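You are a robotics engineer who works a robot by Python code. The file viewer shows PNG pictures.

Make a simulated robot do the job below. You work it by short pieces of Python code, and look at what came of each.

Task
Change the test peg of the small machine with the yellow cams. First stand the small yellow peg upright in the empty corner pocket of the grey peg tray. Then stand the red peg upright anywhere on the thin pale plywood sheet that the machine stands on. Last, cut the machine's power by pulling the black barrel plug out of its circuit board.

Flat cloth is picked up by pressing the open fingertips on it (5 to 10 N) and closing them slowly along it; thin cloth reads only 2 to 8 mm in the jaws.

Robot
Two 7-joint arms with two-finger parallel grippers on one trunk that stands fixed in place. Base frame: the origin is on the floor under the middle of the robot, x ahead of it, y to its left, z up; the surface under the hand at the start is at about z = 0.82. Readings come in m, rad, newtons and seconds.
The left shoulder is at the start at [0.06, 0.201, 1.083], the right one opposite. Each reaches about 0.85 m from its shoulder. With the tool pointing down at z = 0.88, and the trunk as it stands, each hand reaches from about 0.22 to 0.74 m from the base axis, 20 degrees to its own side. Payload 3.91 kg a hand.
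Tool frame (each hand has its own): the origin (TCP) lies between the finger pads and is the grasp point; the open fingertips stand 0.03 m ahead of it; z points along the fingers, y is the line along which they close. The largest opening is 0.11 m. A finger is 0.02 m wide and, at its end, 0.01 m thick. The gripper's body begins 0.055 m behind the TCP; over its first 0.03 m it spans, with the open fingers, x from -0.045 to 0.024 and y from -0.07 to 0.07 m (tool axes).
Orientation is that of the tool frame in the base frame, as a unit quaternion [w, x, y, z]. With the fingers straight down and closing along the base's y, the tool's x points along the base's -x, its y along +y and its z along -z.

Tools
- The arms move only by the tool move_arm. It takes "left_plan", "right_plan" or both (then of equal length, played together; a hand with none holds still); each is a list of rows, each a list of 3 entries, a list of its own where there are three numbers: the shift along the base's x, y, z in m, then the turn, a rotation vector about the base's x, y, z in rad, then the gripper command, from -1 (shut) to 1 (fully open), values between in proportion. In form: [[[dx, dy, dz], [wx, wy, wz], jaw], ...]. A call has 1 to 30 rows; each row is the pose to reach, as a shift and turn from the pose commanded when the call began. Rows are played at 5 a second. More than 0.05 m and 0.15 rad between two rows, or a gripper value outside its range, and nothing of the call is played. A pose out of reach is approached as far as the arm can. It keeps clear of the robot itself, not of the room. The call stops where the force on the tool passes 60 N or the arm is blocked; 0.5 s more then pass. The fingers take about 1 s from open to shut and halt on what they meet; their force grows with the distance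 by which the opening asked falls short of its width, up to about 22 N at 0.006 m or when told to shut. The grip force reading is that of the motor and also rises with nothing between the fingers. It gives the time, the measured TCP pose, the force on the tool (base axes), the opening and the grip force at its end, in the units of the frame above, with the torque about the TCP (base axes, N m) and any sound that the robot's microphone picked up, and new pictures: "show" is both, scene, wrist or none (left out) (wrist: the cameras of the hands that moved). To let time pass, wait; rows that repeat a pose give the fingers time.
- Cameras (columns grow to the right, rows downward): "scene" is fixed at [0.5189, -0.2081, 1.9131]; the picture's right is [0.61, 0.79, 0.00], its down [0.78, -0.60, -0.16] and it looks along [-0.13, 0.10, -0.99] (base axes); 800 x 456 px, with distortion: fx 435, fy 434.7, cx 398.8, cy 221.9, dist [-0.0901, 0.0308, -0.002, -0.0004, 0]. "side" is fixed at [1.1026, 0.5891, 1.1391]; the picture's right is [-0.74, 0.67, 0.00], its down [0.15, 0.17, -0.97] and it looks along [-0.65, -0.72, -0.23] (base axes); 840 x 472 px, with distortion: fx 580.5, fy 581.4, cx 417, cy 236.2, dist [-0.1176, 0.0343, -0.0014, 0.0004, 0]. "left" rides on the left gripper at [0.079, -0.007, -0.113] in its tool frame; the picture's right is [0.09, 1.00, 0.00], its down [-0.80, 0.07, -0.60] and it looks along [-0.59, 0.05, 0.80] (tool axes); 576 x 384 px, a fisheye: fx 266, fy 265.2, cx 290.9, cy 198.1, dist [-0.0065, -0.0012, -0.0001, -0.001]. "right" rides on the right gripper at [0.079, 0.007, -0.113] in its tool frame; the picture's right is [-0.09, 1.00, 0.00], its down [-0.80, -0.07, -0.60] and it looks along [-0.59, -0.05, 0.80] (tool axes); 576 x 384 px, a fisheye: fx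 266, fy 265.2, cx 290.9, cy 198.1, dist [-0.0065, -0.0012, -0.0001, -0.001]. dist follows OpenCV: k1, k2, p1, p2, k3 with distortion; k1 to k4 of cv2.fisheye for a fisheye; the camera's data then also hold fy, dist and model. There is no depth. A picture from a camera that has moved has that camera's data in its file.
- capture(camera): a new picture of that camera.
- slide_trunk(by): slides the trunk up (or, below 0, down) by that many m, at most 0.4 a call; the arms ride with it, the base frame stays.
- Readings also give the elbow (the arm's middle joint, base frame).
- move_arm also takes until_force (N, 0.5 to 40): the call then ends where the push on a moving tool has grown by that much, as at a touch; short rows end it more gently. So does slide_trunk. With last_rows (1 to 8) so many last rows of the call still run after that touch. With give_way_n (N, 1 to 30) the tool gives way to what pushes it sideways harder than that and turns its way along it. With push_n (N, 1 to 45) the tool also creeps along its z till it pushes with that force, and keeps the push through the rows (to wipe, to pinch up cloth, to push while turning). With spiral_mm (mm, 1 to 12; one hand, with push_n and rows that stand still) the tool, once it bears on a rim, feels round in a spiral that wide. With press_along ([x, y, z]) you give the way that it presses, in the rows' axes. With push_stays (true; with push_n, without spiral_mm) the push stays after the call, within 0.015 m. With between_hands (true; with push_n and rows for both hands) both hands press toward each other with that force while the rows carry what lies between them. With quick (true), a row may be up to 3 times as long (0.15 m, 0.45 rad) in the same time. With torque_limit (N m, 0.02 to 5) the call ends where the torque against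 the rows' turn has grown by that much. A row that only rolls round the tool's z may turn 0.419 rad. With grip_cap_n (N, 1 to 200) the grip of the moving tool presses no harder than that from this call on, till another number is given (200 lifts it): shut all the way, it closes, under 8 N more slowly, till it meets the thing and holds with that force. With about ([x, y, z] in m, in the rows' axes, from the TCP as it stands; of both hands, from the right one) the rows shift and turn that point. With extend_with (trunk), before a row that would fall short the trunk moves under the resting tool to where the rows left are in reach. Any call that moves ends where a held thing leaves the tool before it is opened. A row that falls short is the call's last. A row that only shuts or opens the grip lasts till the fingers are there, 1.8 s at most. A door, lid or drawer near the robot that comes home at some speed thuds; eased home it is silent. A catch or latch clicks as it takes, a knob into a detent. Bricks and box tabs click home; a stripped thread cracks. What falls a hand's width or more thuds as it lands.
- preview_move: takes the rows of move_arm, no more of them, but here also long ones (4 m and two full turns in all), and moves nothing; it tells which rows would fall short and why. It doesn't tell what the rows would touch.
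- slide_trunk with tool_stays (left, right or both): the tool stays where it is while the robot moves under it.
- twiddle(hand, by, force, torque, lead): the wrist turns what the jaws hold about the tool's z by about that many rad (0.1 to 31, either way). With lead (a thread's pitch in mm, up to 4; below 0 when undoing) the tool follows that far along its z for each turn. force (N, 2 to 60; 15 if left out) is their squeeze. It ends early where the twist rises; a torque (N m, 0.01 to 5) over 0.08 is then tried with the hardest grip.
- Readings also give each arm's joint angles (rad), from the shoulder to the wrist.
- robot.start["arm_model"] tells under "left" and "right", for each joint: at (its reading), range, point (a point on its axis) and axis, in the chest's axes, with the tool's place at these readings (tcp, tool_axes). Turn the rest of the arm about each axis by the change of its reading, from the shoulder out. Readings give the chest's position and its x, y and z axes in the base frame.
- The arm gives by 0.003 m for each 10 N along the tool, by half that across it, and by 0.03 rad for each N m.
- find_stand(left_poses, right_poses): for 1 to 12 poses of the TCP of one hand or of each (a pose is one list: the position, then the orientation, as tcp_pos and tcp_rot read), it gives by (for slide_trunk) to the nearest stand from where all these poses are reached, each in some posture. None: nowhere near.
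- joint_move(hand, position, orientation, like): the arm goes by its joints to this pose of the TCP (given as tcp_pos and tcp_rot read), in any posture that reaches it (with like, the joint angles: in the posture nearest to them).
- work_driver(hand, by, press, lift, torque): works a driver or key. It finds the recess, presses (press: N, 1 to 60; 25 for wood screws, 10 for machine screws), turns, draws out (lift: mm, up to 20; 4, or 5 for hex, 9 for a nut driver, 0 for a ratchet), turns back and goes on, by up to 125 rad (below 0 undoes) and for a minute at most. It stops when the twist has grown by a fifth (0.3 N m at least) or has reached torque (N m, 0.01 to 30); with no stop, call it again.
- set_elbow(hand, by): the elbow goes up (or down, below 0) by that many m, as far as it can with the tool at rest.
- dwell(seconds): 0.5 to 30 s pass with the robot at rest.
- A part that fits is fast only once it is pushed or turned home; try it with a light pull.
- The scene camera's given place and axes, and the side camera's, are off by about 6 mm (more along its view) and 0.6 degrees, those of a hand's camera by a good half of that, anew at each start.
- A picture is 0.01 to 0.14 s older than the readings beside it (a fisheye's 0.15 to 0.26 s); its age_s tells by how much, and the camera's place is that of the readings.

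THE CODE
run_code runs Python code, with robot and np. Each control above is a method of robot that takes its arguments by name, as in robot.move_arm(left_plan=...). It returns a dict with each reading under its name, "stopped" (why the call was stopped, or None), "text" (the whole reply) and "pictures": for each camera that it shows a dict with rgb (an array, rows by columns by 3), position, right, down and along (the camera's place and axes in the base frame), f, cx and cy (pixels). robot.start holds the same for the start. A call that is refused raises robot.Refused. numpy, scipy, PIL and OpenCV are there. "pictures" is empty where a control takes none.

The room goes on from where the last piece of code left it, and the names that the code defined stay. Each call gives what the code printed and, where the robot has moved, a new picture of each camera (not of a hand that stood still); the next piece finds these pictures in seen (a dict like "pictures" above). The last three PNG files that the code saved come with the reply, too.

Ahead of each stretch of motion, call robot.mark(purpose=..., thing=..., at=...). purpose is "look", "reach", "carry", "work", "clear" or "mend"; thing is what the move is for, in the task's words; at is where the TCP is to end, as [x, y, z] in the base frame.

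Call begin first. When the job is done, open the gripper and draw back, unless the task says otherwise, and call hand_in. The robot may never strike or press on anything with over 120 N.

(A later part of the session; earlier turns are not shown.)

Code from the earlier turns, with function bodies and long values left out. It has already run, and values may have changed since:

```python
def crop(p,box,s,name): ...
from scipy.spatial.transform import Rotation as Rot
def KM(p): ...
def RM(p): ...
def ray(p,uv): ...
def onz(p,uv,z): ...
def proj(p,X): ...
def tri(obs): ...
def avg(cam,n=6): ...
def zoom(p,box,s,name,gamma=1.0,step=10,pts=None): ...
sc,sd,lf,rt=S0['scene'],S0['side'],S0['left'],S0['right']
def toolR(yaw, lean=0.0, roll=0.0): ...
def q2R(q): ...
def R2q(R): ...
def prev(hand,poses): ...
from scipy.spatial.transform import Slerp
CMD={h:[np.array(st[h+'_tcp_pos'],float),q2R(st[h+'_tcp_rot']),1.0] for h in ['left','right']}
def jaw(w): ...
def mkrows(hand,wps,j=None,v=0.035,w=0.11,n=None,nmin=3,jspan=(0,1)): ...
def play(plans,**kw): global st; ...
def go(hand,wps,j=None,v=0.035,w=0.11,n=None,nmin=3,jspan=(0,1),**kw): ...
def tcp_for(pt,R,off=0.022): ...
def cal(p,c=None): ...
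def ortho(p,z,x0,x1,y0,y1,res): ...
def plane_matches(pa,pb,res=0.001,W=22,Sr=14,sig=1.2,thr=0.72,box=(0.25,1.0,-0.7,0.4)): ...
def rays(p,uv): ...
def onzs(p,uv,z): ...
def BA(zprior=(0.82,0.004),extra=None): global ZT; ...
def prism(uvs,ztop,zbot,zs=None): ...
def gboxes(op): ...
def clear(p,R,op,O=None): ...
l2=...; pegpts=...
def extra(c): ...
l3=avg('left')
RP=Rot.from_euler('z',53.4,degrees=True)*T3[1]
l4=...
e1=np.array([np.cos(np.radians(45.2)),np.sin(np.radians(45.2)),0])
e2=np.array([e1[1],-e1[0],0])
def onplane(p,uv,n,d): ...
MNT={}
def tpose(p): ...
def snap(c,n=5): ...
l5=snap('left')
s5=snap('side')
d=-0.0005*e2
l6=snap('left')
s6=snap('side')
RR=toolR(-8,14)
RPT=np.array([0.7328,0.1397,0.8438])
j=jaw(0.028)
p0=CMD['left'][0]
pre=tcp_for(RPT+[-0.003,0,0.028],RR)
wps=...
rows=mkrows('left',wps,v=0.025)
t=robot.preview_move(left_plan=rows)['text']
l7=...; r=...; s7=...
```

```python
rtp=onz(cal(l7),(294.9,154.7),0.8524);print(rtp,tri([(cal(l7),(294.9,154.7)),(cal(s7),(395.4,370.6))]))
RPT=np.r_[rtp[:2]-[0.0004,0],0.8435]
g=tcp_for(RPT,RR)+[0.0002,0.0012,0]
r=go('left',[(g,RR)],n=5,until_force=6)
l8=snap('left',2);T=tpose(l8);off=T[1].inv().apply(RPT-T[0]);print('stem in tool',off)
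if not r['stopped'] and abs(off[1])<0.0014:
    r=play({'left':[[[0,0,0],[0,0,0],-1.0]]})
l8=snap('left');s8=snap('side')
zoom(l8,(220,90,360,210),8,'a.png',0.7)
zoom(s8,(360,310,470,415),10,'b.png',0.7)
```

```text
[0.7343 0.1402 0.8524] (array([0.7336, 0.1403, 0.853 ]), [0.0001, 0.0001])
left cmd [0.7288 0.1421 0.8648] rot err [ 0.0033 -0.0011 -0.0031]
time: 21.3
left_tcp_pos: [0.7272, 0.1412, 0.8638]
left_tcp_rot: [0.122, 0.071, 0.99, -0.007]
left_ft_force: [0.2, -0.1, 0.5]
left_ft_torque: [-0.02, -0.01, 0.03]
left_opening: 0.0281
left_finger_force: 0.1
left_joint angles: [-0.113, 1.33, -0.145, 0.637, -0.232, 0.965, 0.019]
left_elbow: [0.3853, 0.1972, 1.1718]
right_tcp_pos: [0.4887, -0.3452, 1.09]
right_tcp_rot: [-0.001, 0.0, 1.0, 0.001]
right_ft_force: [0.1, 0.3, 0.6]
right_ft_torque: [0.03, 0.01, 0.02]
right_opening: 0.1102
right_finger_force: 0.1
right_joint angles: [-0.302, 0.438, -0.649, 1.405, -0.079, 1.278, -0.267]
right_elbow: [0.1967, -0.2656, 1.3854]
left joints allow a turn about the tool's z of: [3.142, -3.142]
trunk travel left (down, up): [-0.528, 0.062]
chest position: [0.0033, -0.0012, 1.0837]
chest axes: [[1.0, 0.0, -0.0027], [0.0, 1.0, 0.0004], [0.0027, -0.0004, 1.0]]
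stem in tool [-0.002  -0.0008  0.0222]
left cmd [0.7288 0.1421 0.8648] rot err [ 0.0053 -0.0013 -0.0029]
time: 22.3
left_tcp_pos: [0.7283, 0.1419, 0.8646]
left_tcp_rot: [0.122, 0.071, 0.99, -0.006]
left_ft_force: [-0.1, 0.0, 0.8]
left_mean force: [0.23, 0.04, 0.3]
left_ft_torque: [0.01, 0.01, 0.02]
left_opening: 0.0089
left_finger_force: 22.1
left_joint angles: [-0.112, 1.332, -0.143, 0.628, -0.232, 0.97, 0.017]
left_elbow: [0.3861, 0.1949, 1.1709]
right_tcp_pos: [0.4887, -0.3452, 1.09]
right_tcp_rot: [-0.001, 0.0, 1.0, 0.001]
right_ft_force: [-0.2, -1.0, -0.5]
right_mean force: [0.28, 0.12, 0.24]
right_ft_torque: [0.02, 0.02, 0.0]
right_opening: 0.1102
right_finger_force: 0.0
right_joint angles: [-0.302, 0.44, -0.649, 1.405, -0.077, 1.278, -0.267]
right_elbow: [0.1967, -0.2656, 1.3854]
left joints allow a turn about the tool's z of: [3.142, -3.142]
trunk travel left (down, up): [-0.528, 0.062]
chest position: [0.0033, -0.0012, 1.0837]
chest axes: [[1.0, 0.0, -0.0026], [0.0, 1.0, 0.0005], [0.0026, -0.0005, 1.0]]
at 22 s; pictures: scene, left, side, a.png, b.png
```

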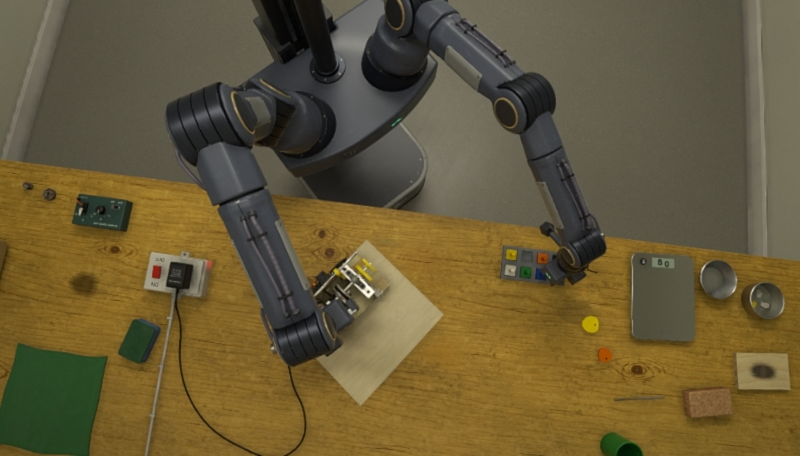

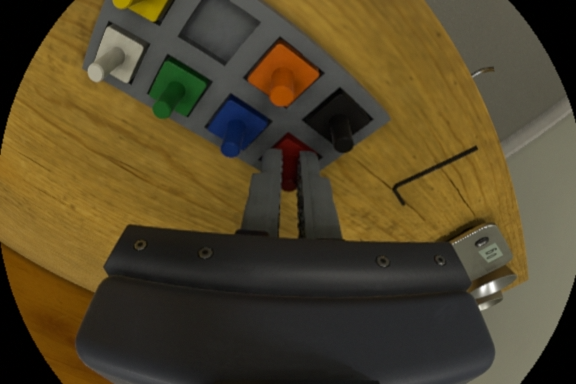

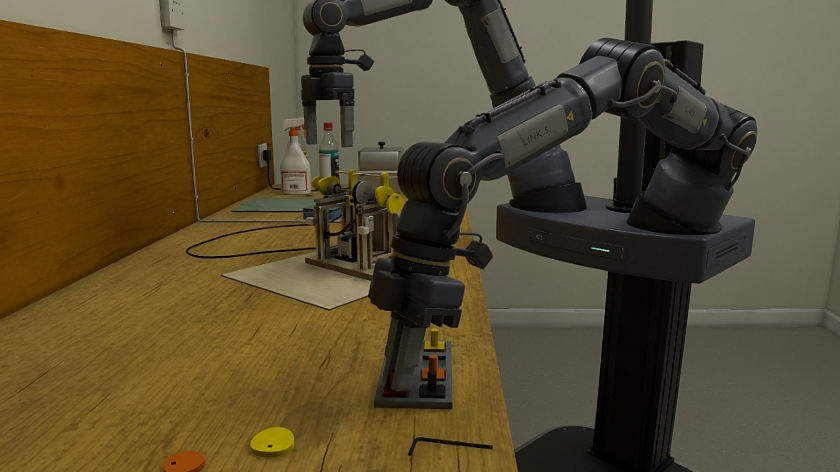

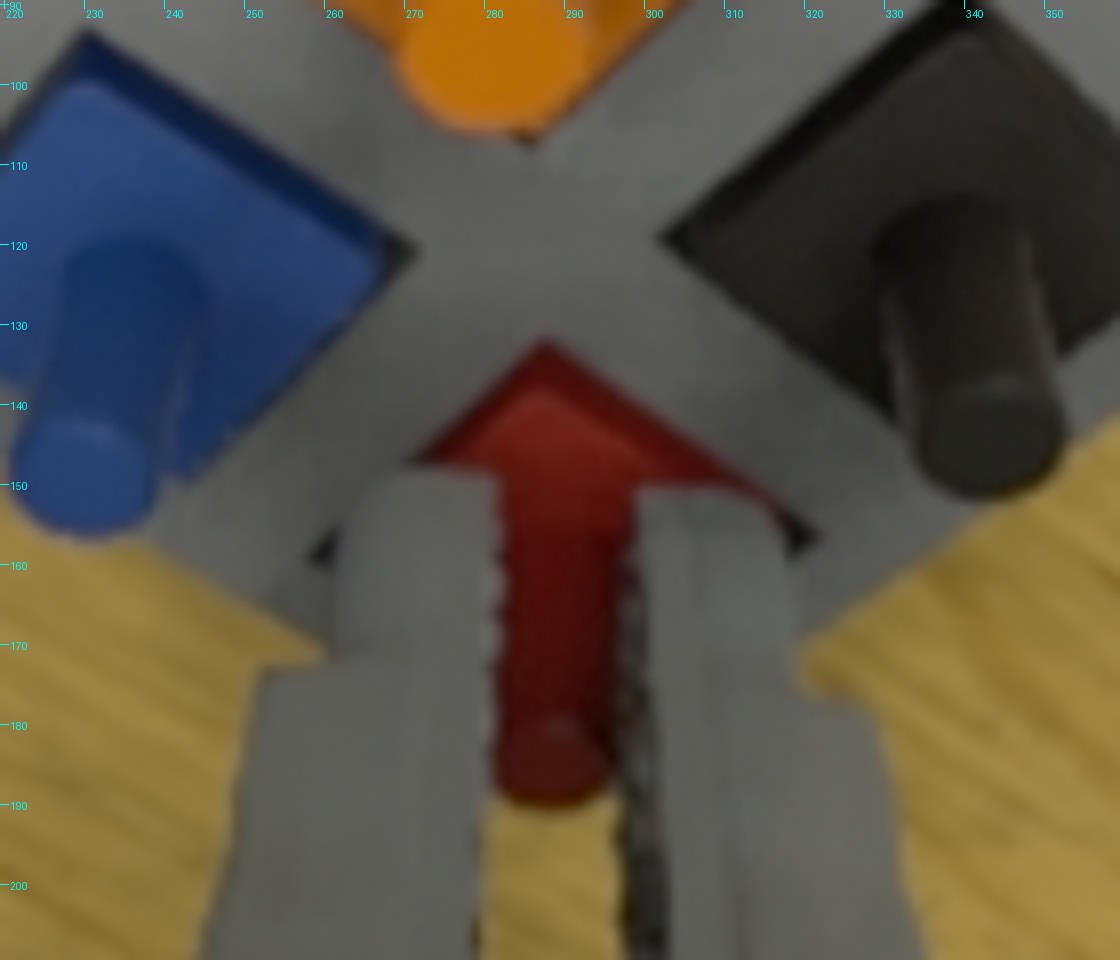

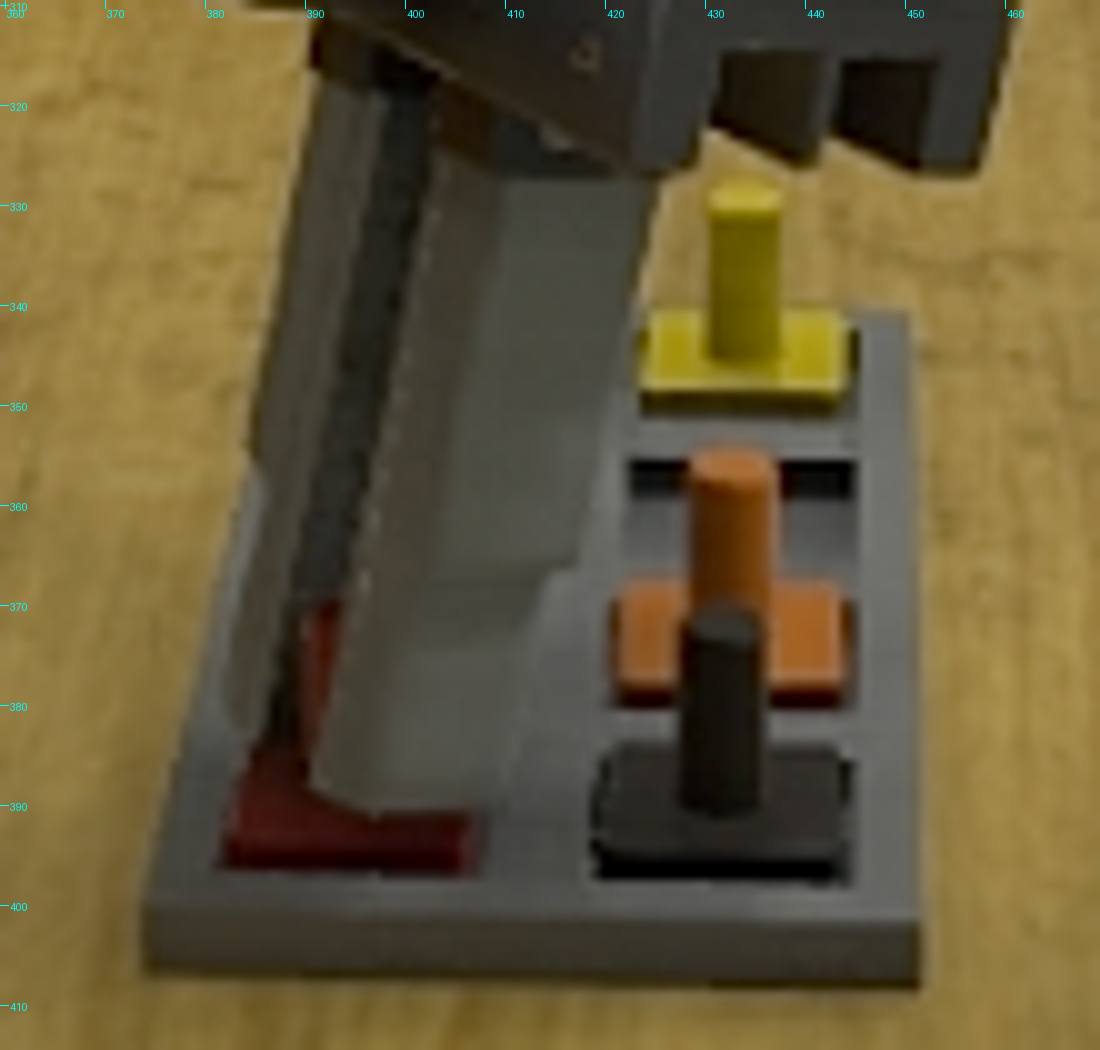

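```python
RS=toolR(-62,14);SP=np.array([0.592,-0.205,0.8435]);end=tcp_for(SP,RS);print(clear(end,RS,0.03))
p0=CMD['left'][0]
wps=[(p0+[0,0,0.02],RR),(p0+[0,-0.002,0.042],RR),(p0+[-0.015,-0.045,0.058],toolR(-15,14)),(end+[0.015,0.04,0.04],toolR(-56,14)),(end+[0,0,0.010],RS)]
rows=mkrows('left',wps,v=0.03)
t=robot.preview_move(left_plan=rows)['text'];print(t,len(rows))
if 'every row' in t and clear(end,RS,0.03).min()>0.018:
    robot.mark(purpose='carry',thing='red peg',at=[float(x) for x in end])
    r=play({'left':rows})
    l9=snap('left');s9=snap('side')
    zoom(l9,(220,90,360,210),8,'a.png',0.7)
    zoom(s9,(290,240,470,420),6,'b.png',0.7)
```

```text
[0.0255 0.0717 0.065  0.0811 0.1089 0.0716 0.1065 0.0605 0.0705]
every row is in reach 18
left cmd [ 0.5895 -0.2003  0.8748] rot err [0.0015 0.0005 0.0051]
time: 26.4
left_tcp_pos: [0.5863, -0.2013, 0.8751]
left_tcp_rot: [0.104, 0.509, 0.852, -0.062]
left_ft_force: [0.6, -0.3, 0.7]
left_ft_torque: [-0.01, -0.01, 0.0]
left_opening: 0.0089
left_finger_force: 23.1
left_joint angles: [-0.562, 1.471, 0.08, 0.656, -0.304, 1.009, -0.368]
left_elbow: [0.3467, 0.0465, 1.1787]
right_tcp_pos: [0.4887, -0.3458, 1.0898]
right_tcp_rot: [-0.001, 0.0, 1.0, 0.001]
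right_ft_force: [0.4, -0.3, -0.4]
right_ft_torque: [-0.01, 0.02, -0.04]
right_opening: 0.1102
right_finger_force: 0.0
right_joint angles: [-0.304, 0.44, -0.649, 1.405, -0.077, 1.278, -0.267]
right_elbow: [0.1967, -0.2656, 1.3854]
left joints allow a turn about the tool's z of: [2.793, -3.665]
trunk travel left (down, up): [-0.528, 0.062]
chest position: [0.0025, -0.0009, 1.082]
chest axes: [[1.0, 0.0, -0.0024], [0.0, 1.0, 0.0013], [0.0024, -0.0013, 1.0]]
at 26 s; pictures: scene, left, side, a.png, b.png
```

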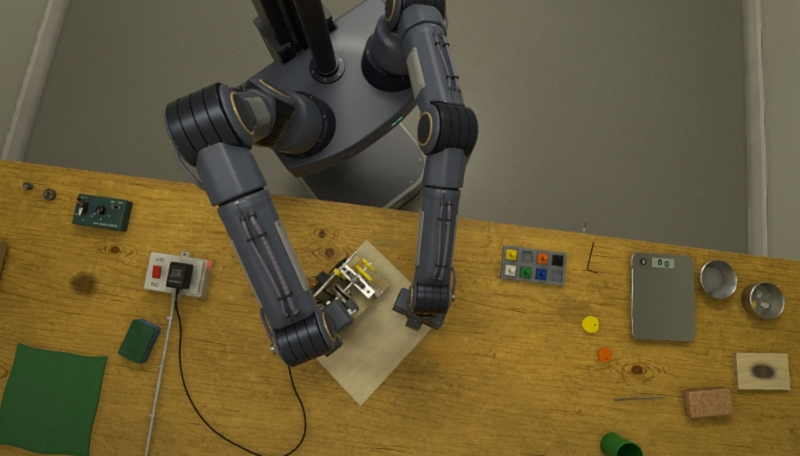

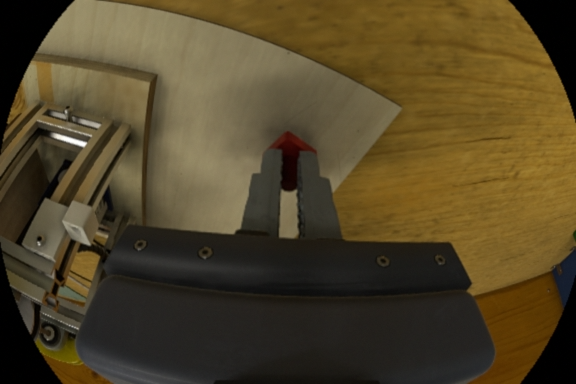

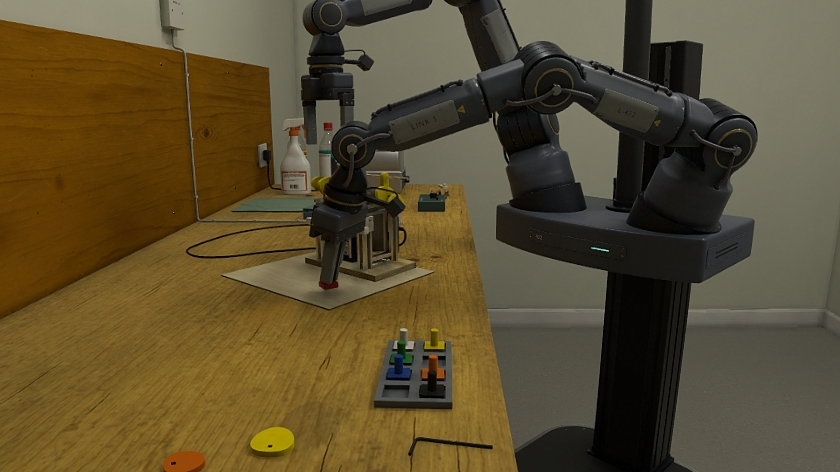

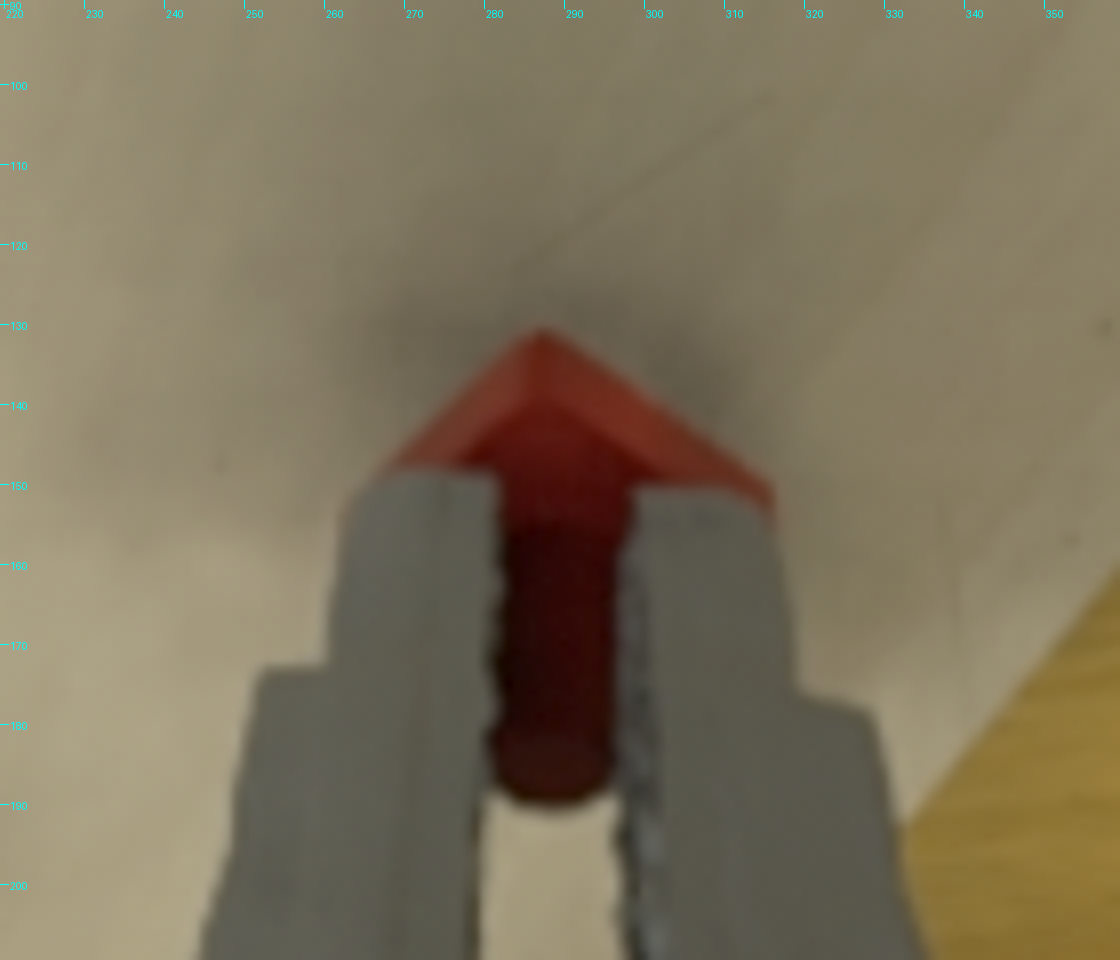

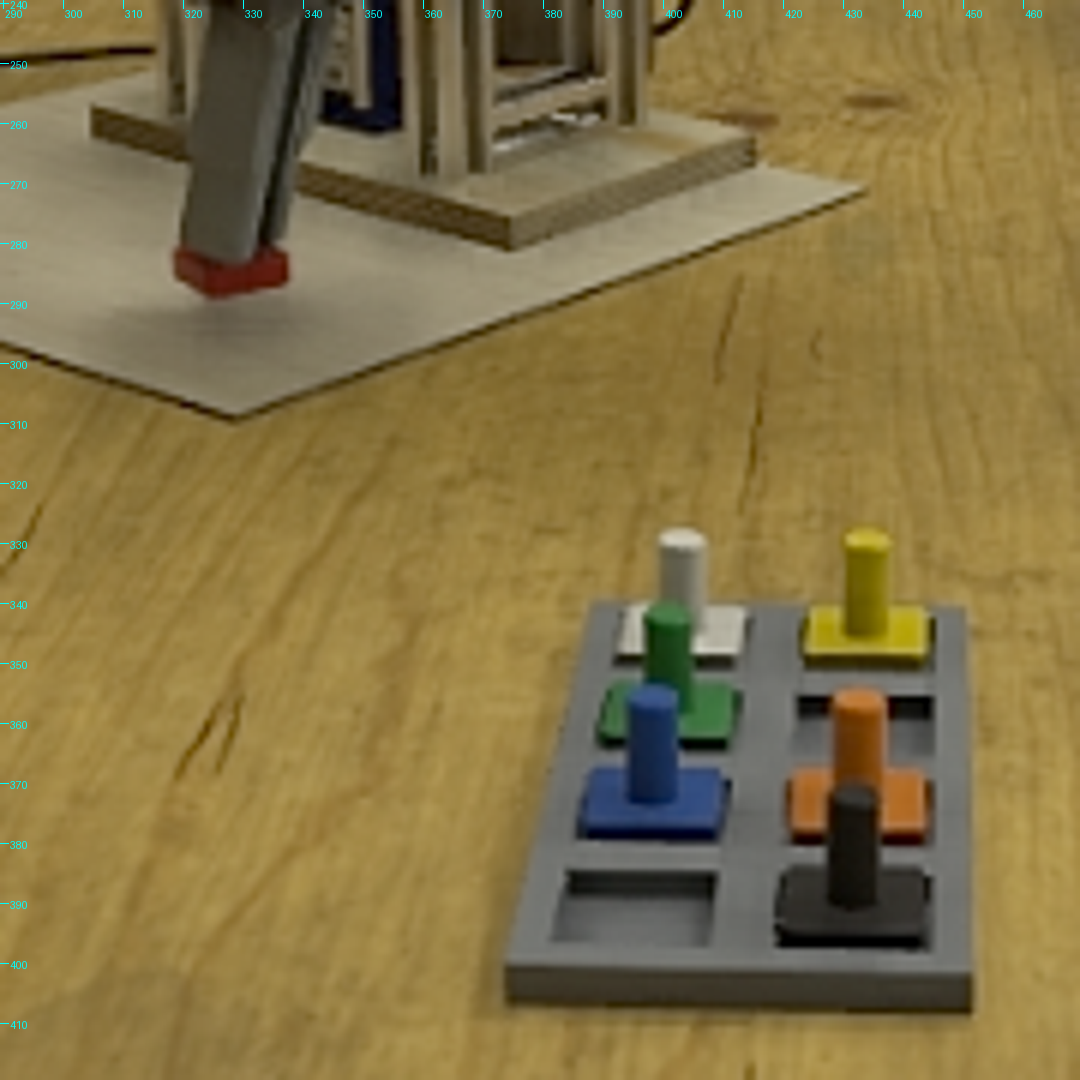

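```python
p0=CMD['left'][0].copy()
rows=[[[0,0,-z],[0,0,0],-1.0] for z in (0.003,0.006,0.008,0.0095,0.011,0.0125,0.014)]
r=play({'left':rows},until_force=3)
if r['stopped']:
    CMD['left']=[np.r_[p0[:2],r['left_tcp_pos'][2]],RS,-1.0]
    robot.mark(purpose='clear',thing='red peg',at=[0.55,-0.06,0.97])
    r=play({'left':[[[0,0,0],[0,0,0],jaw(0.036)]]})
ra=snap('right',12)
zoom(ra,(190,0,330,70),10,'a.png',0.55)
cr=cal(ra)
for uv in[(262,19.5),(275,17.5),(288,17),(240,29),(200,57)]:
    print(uv,[onz(cr,uv,z) for z in(0.83,0.87,0.91,0.94)])
zoom(snap('scene'),(130,220,400,456),5,'b.png',0.8)
```

```text
left cmd [ 0.5889 -0.2004  0.8638] rot err [0. 0. 0.]
time: 28.2
left_tcp_pos: [0.5889, -0.2004, 0.8638]
left_tcp_rot: [0.103, 0.512, 0.85, -0.061]
left_ft_force: [-0.1, -0.4, 0.3]
left_ft_torque: [0.0, -0.02, 0.02]
left_opening: 0.0089
left_finger_force: 21.7
left_joint angles: [-0.553, 1.497, 0.082, 0.635, -0.305, 1.004, -0.384]
left_elbow: [0.3494, 0.0425, 1.1669]
right_tcp_pos: [0.4888, -0.3458, 1.0897]
right_tcp_rot: [-0.001, 0.0, 1.0, 0.001]
right_ft_force: [-0.3, 0.6, 0.0]
right_ft_torque: [0.01, -0.03, 0.03]
right_opening: 0.1102
right_finger_force: 0.0
right_joint angles: [-0.304, 0.44, -0.649, 1.405, -0.077, 1.278, -0.267]
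right_elbow: [0.1967, -0.2656, 1.3854]
left joints allow a turn about the tool's z of: [2.793, -3.665]
trunk travel left (down, up): [-0.528, 0.062]
chest position: [0.0025, -0.0008, 1.082]
chest axes: [[1.0, 0.0, -0.0024], [0.0, 1.0, 0.0012], [0.0024, -0.0012, 1.0]]
stopped in row 7 (left hand): the force on the tool changed by as much as was asked; the commanded pose now lies on the row's line, as far along as the tool got
left cmd [ 0.5895 -0.2003  0.8638] rot err [ 0.0046  0.0004 -0.002 ]
time: 29.8
left_tcp_pos: [0.5889, -0.1998, 0.8633]
left_tcp_rot: [0.103, 0.512, 0.85, -0.061]
left_ft_force: [0.7, 1.3, -0.3]
left_mean force: [-0.05, 0.04, 0.14]
left_ft_torque: [-0.01, -0.05, 0.03]
left_opening: 0.0359
left_finger_force: 0.0
left_joint angles: [-0.553, 1.497, 0.082, 0.635, -0.305, 1.005, -0.386]
left_elbow: [0.3468, 0.0465, 1.1679]
right_tcp_pos: [0.4888, -0.3458, 1.0898]
right_tcp_rot: [-0.001, 0.0, 1.0, 0.001]
right_ft_force: [-0.4, 0.4, -0.3]
right_mean force: [0.06, -0.06, 0.04]
right_ft_torque: [0.0, 0.0, -0.03]
right_opening: 0.1102
right_finger_force: 0.1
right_joint angles: [-0.304, 0.44, -0.649, 1.405, -0.077, 1.278, -0.267]
right_elbow: [0.1967, -0.2656, 1.3854]
left joints allow a turn about the tool's z of: [2.793, -3.665]
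trunk travel left (down, up): [-0.528, 0.062]
chest position: [0.0025, -0.0008, 1.082]
chest axes: [[1.0, 0.0, -0.0024], [0.0, 1.0, 0.0012], [0.0024, -0.0012, 1.0]]
(262, 19.5) [array([ 0.3952, -0.3712,  0.83  ]), array([ 0.3973, -0.3674,  0.87  ]), array([ 0.3994, -0.3637,  0.91  ]), array([ 0.4009, -0.3608,  0.94  ])]
(275, 17.5) [array([ 0.3946, -0.3542,  0.83  ]), array([ 0.3967, -0.3523,  0.87  ]), array([ 0.3989, -0.3504,  0.91  ]), array([ 0.4005, -0.3489,  0.94  ])]
(288, 17) [array([ 0.3957, -0.3375,  0.83  ]), array([ 0.3977, -0.3374,  0.87  ]), array([ 0.3998, -0.3373,  0.91  ]), array([ 0.4013, -0.3372,  0.94  ])]
(240, 29) [array([ 0.404 , -0.4014,  0.83  ]), array([ 0.4051, -0.3944,  0.87  ]), array([ 0.4062, -0.3873,  0.91  ]), array([ 0.407, -0.382,  0.94 ])]
(200, 57) [array([ 0.4327, -0.4625,  0.83  ]), array([ 0.4307, -0.4488,  0.87  ]), array([ 0.4287, -0.4351,  0.91  ]), array([ 0.4272, -0.4249,  0.94  ])]
at 30 s; pictures: scene, left, side, a.png, b.png
```

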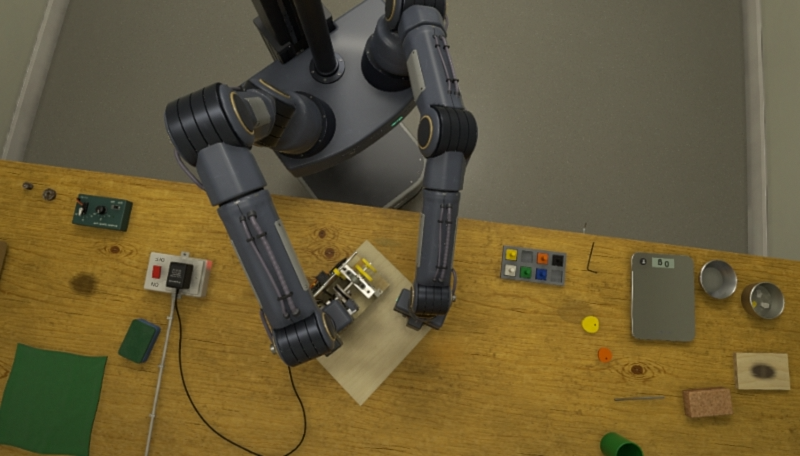

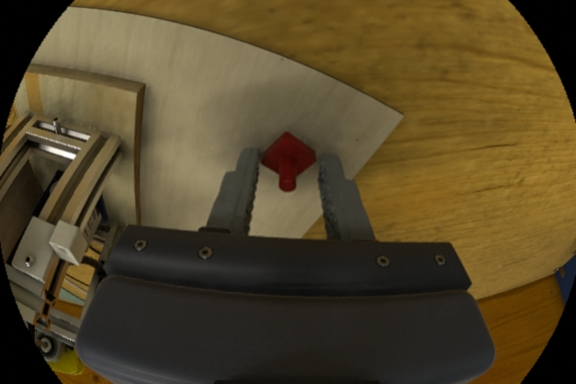

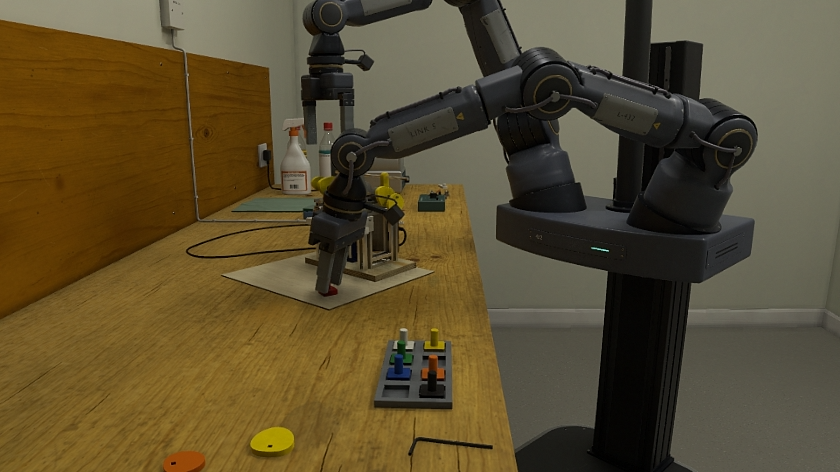

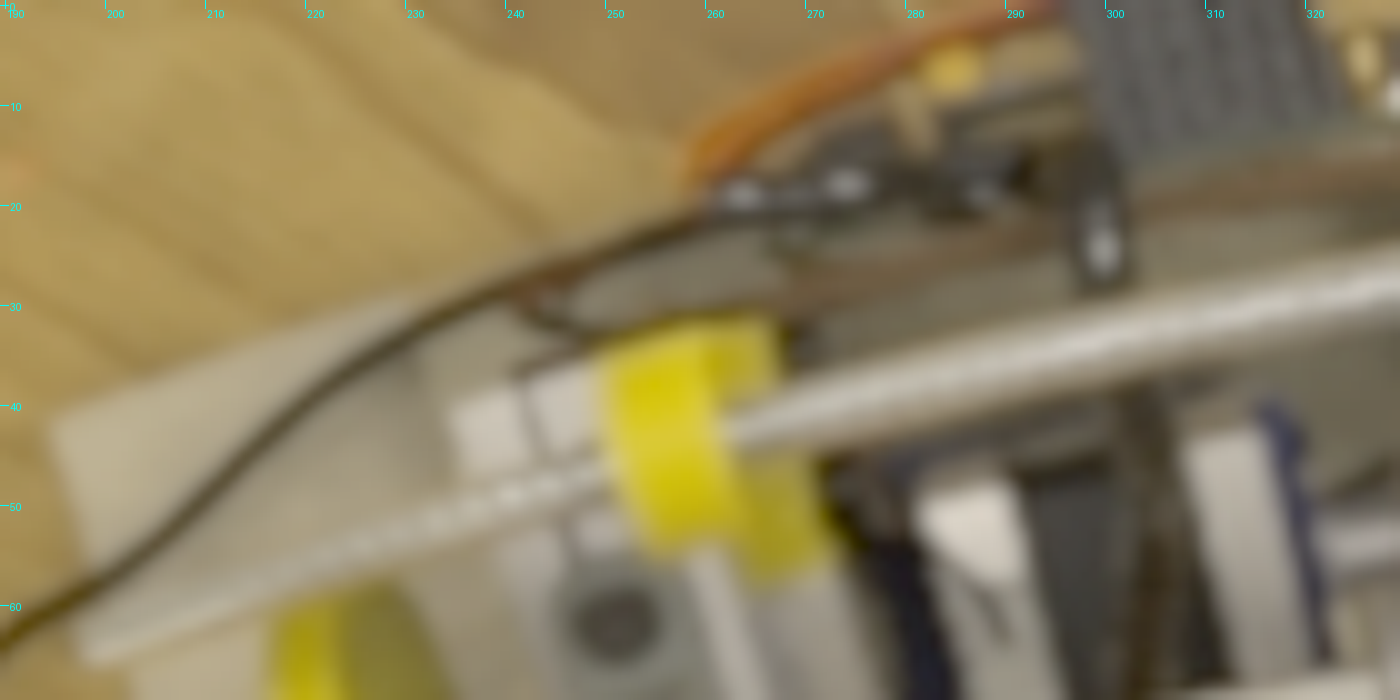

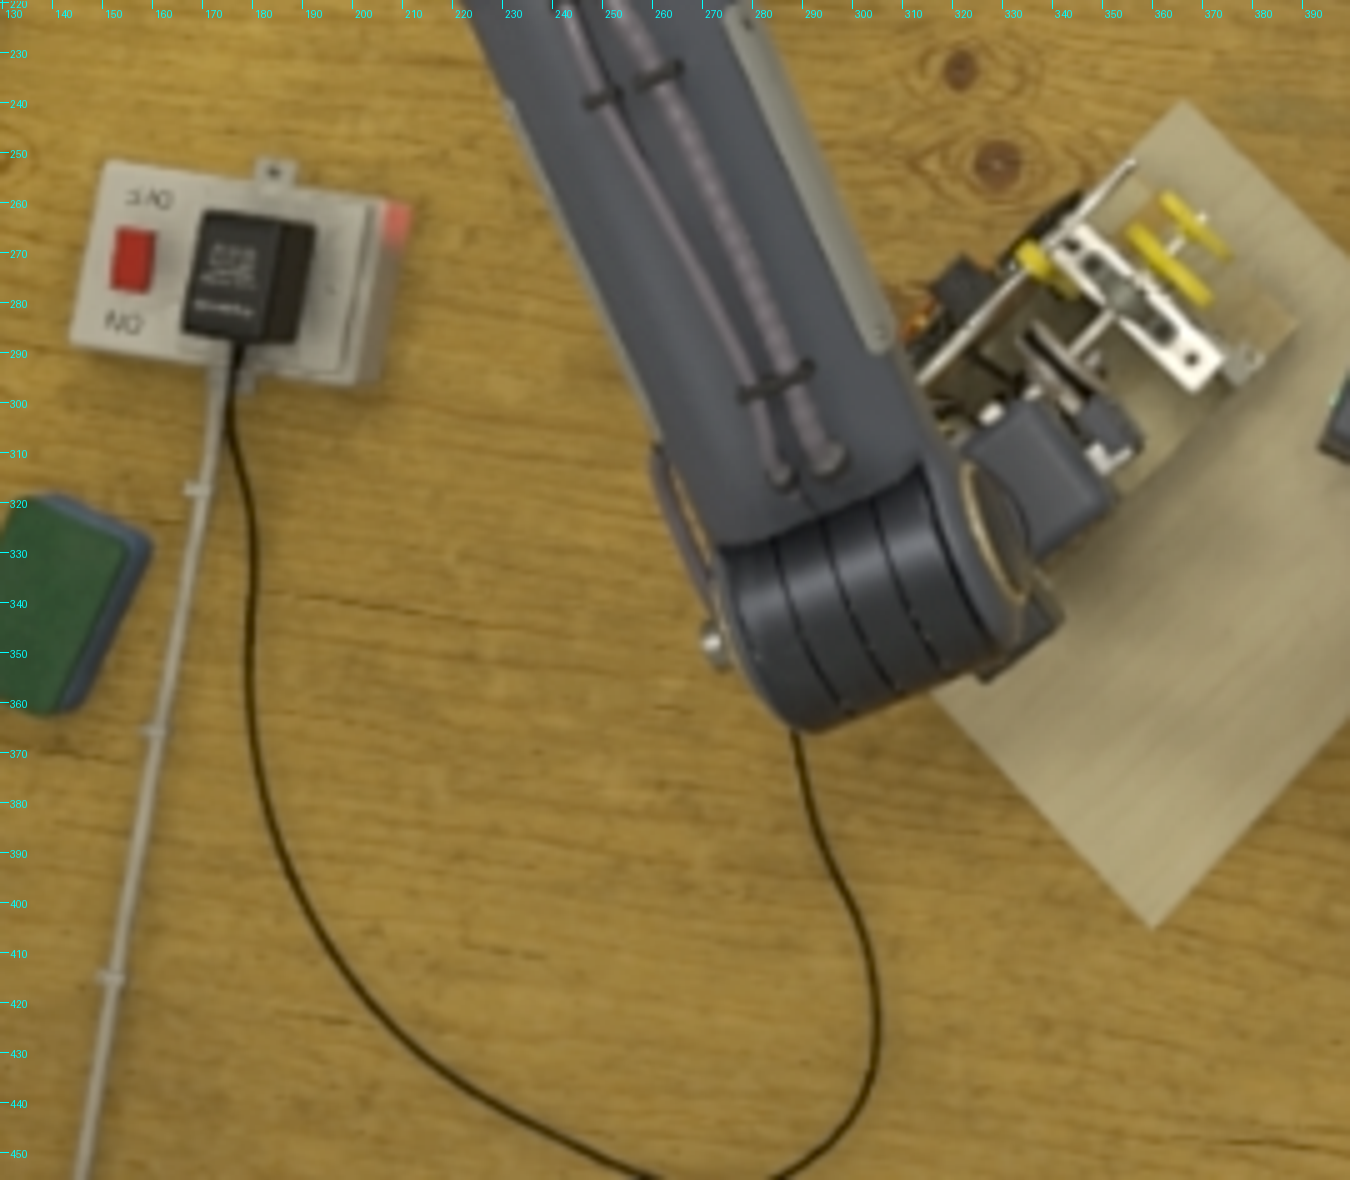

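```python
def sideR(h,p,s=1,roll=0):
    h,p=np.radians([h,p]);z=np.array([np.cos(h)*np.cos(p),np.sin(h)*np.cos(p),-np.sin(p)]);x=s*np.array([-np.sin(h),np.cos(h),0])
    return Rot.from_matrix(np.c_[x,np.cross(z,x),z])*Rot.from_euler('z',roll,degrees=True)
csc=cal(sc)
print('socket',[onz(csc,uv,0.82)[:2] for uv in[(212,260),(204,297)]],[onz(csc,uv,0.86)[:2] for uv in[(205,260),(198,296),(151,251),(143,288)]],'adapter',[onz(csc,uv,0.9)[:2] for uv in[(186,263),(182,288),(170,261),(166,286)]])
print('edge',[onz(csc,uv,0.82)[:2] for uv in[(0,160),(190,182),(400,209)]])
PL=np.array([0.40,-0.357,0.92])
for s in(1,-1):
  for h in(10,30,50):
    Rg=sideR(h,0,s);Rp=sideR(h,25,s);pre=tcp_for(PL,Rp,0.11)
    print(s,h,pre)
    prev('right',[([0.36,-0.39,1.07],sideR(h,60,s)),(pre,Rp),(tcp_for(PL,Rg,0.06),Rg),(tcp_for(PL,Rg),Rg),(tcp_for(PL+[0.005,-0.04,0],Rg),Rg)])
```

```text
socket [array([ 0.171 , -0.5237]), array([ 0.2357, -0.5927])] [array([ 0.1732, -0.5262]), array([ 0.2351, -0.5891]), array([ 0.0713, -0.6236]), array([ 0.1357, -0.6895])] adapter [array([ 0.1644, -0.5547]), array([ 0.2074, -0.595 ]), array([ 0.1368, -0.5833]), array([ 0.1802, -0.6235])]
edge [array([-0.4187, -0.8494]), array([-0.0355, -0.4572]), array([ 0.3578, -0.065 ])]
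1 10 [ 0.3018 -0.3743  0.9665]
every row is in reach
1 30 [ 0.3137 -0.4068  0.9665]
every row is in reach
1 50 [ 0.3359 -0.4334  0.9665]
every row is in reach
-1 10 [ 0.3018 -0.3743  0.9665]
right hand would fall short: row 3, 4, 5 (row 3: joint 2, 7 at its end (1 is at the shoulder); short by 0.026 m and 0.209 rad; another posture of the arm reaches the last pose; with extend_with the robot looks for a place from which the rows are in reach)
-1 30 [ 0.3137 -0.4068  0.9665]
every row is in reach
-1 50 [ 0.3359 -0.4334  0.9665]
every row is in reach
at 30 s; pictures: scene, side
```

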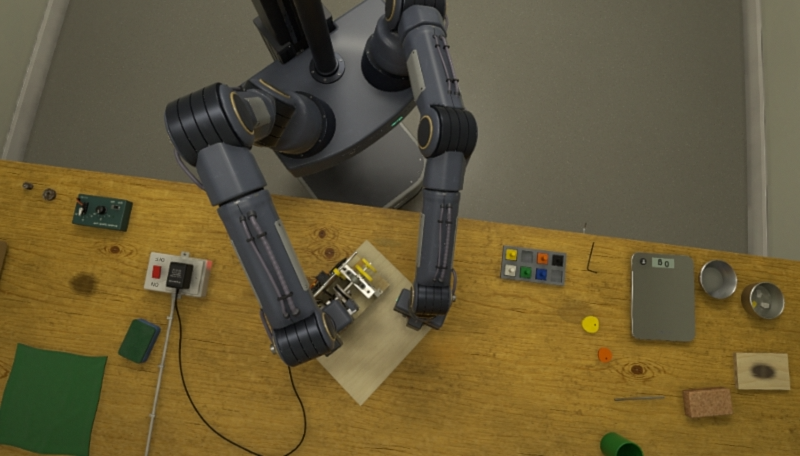

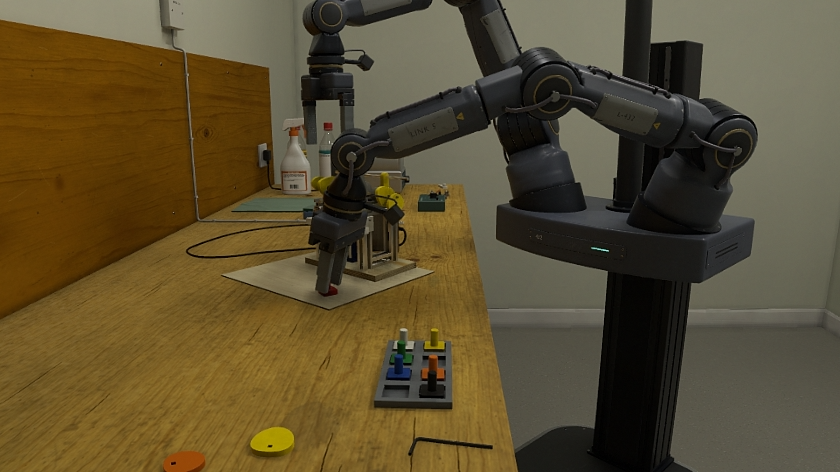

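```python
Rp=sideR(20,25,1);pre=tcp_for(PL,Rp,0.115)
R0=CMD['right'][1];sl=Slerp([0,1],Rot.concatenate([R0,Rp]))
rr=mkrows('right',[([0.39,-0.375,1.085],sl(0.35)),([0.32,-0.39,1.04],sl(0.7)),(pre,Rp)],j=jaw(0.03),n=18)
p0=CMD['left'][0]
rl=mkrows('left',[(p0+[0,0.002,0.035],RS),(p0+[-0.003,0.03,0.08],RS),([0.565,-0.07,1.01],toolR(-55,10))],j=1.0,n=18,jspan=(0.5,1))
t=robot.preview_move(left_plan=rl,right_plan=rr)['text'];print(t,pre)
if 'every row' in t and 'short' not in t:
    robot.mark(purpose='reach',thing='black barrel plug',at=[float(x) for x in pre])
    r=play({'left':rl,'right':rr})
    r1=snap('right',8);sc1=snap('scene',8)
    zoom(r1,(150,30,430,260),5,'a.png',0.65)
    zoom(sc1,(260,240,400,380),8,'b.png',0.7)
```

```text
every row is in reach [ 0.3021 -0.3926  0.9686]
left cmd [ 0.565 -0.07   1.01 ] rot err [-0.0002 -0.0014  0.0004]
right cmd [ 0.3021 -0.3926  0.9686] rot err [-0.003  -0.0018  0.0027]
time: 34.5
left_tcp_pos: [0.5623, -0.0696, 1.0102]
left_tcp_rot: [0.078, 0.46, 0.884, -0.04]
left_ft_force: [-0.1, -1.1, 0.3]
left_ft_torque: [0.01, 0.01, 0.0]
left_opening: 0.1095
left_finger_force: 0.1
left_joint angles: [-0.492, 0.969, 0.038, 1.117, -0.293, 1.086, -0.321]
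left_elbow: [0.3061, 0.1431, 1.311]
right_tcp_pos: [0.2999, -0.3924, 0.9687]
right_tcp_rot: [0.309, 0.482, 0.692, 0.44]
right_ft_force: [0.1, -0.1, 0.2]
right_ft_torque: [-0.04, -0.02, 0.01]
right_opening: 0.0303
right_finger_force: 0.0
right_joint angles: [0.426, 0.478, -1.049, 2.314, 1.491, 1.485, -1.389]
right_elbow: [0.2025, -0.3645, 1.343]
left joints allow a turn about the tool's z of: [2.967, -3.84]
right joints allow a turn about the tool's z of: [4.363, -1.571]
trunk travel left (down, up): [-0.528, 0.062]
chest position: [0.0027, -0.0014, 1.0841]
chest axes: [[1.0, 0.0, -0.0017], [0.0, 1.0, 0.0011], [0.0017, -0.0011, 1.0]]
at 35 s; pictures: scene, right, left, side, a.png, b.png
```

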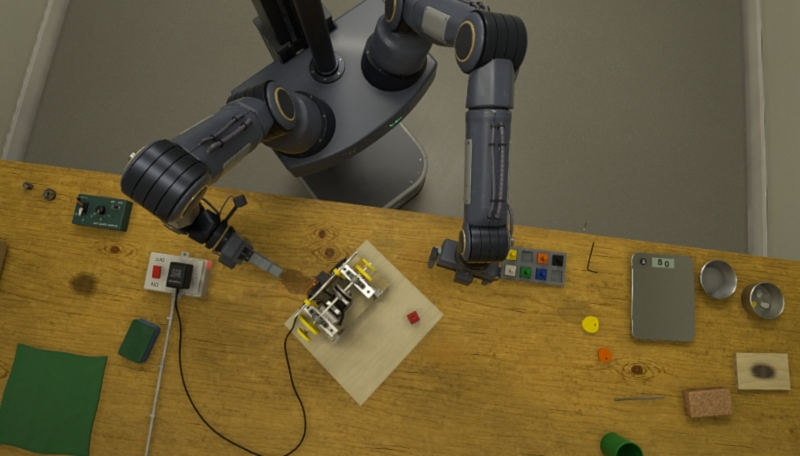

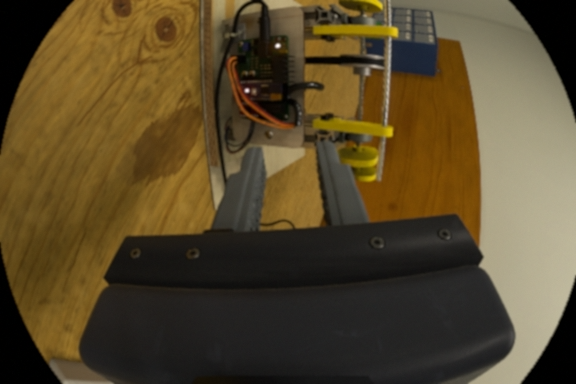

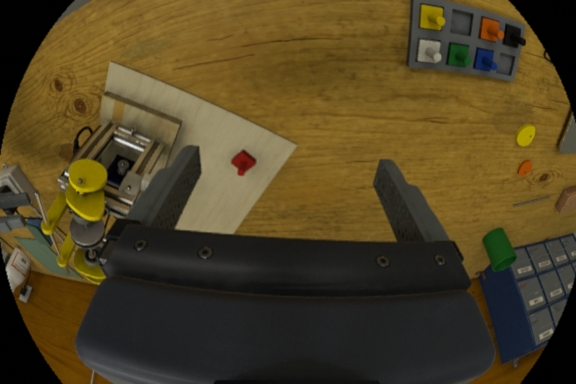

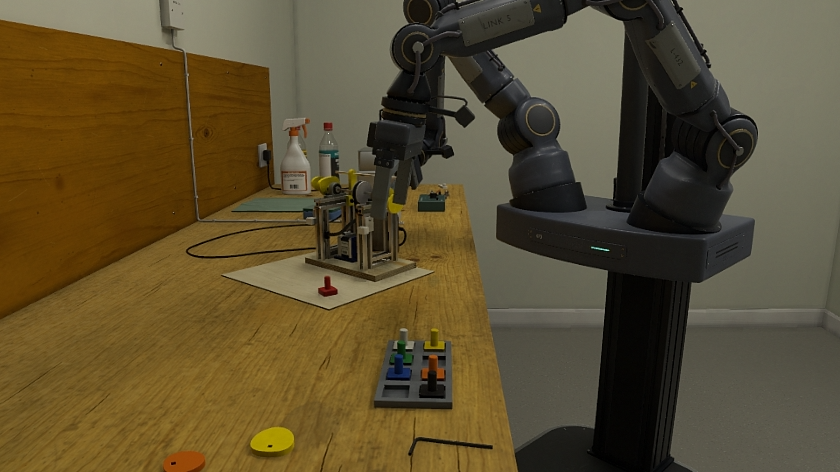

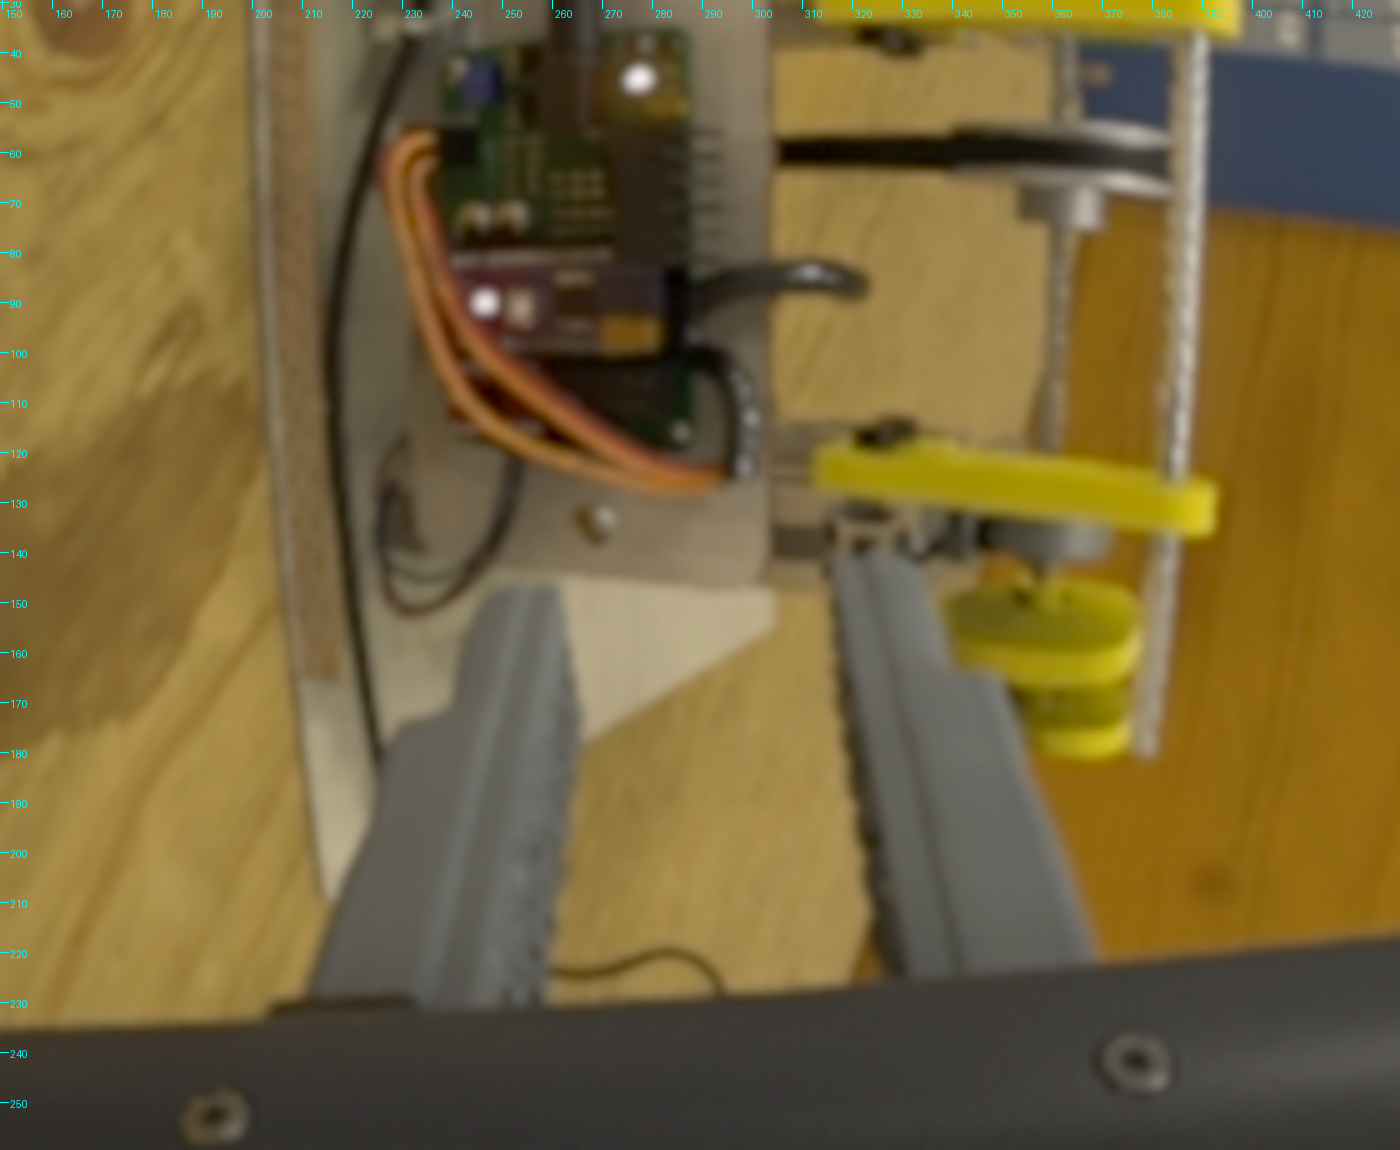

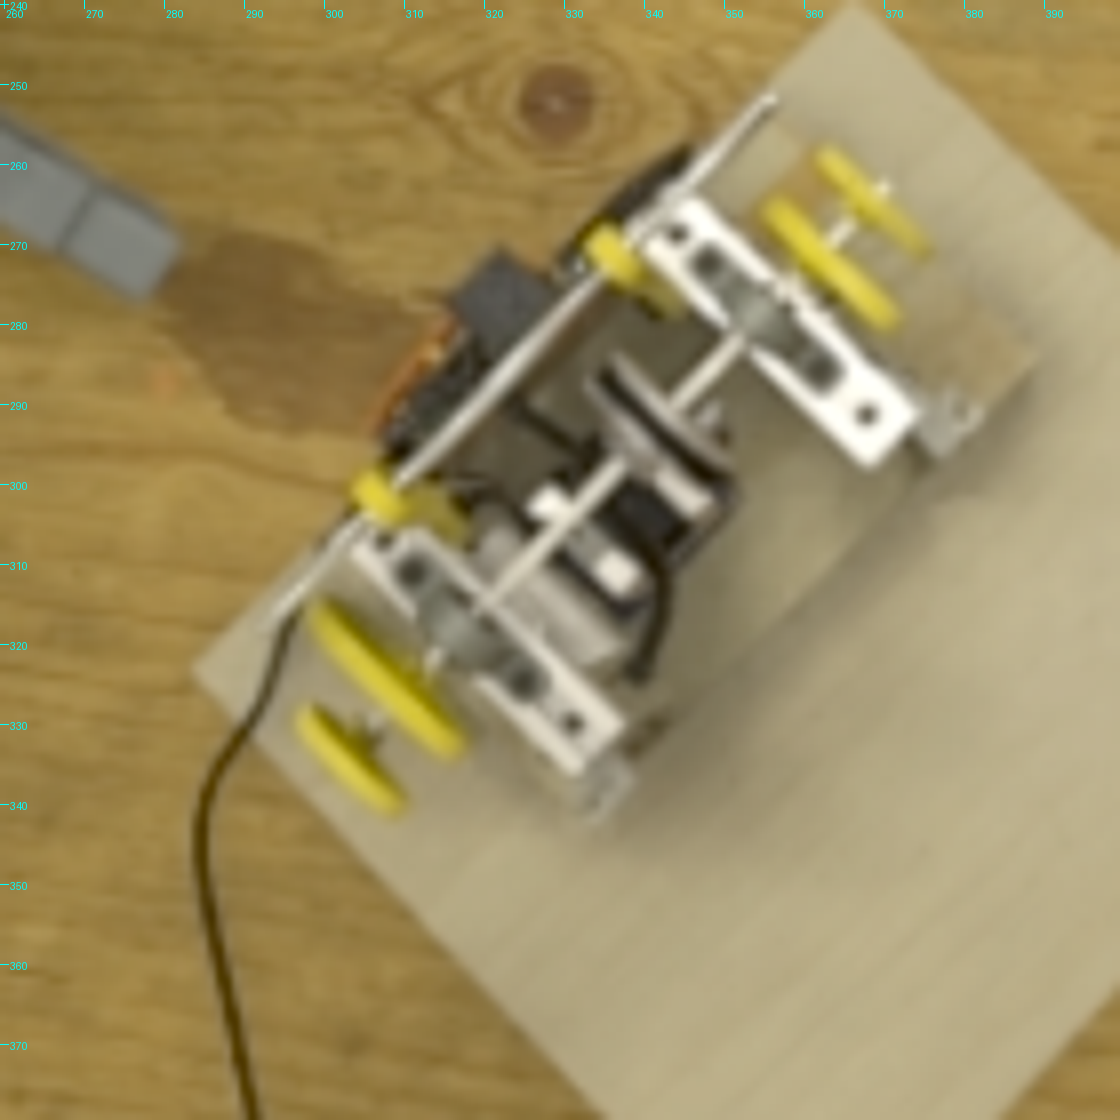

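```python
r1=snap('right',16)
zoom(r1,(200,0,330,80),10,'a.png',0.55)
l10=snap('left',10)
zoom(l10,(50,80,150,180),10,'b.png',0.6)
zoom(ra,(300,0,400,50),13,'c.png',0.5)
```

```text
at 35 s; pictures: a.png, b.png, c.png
```

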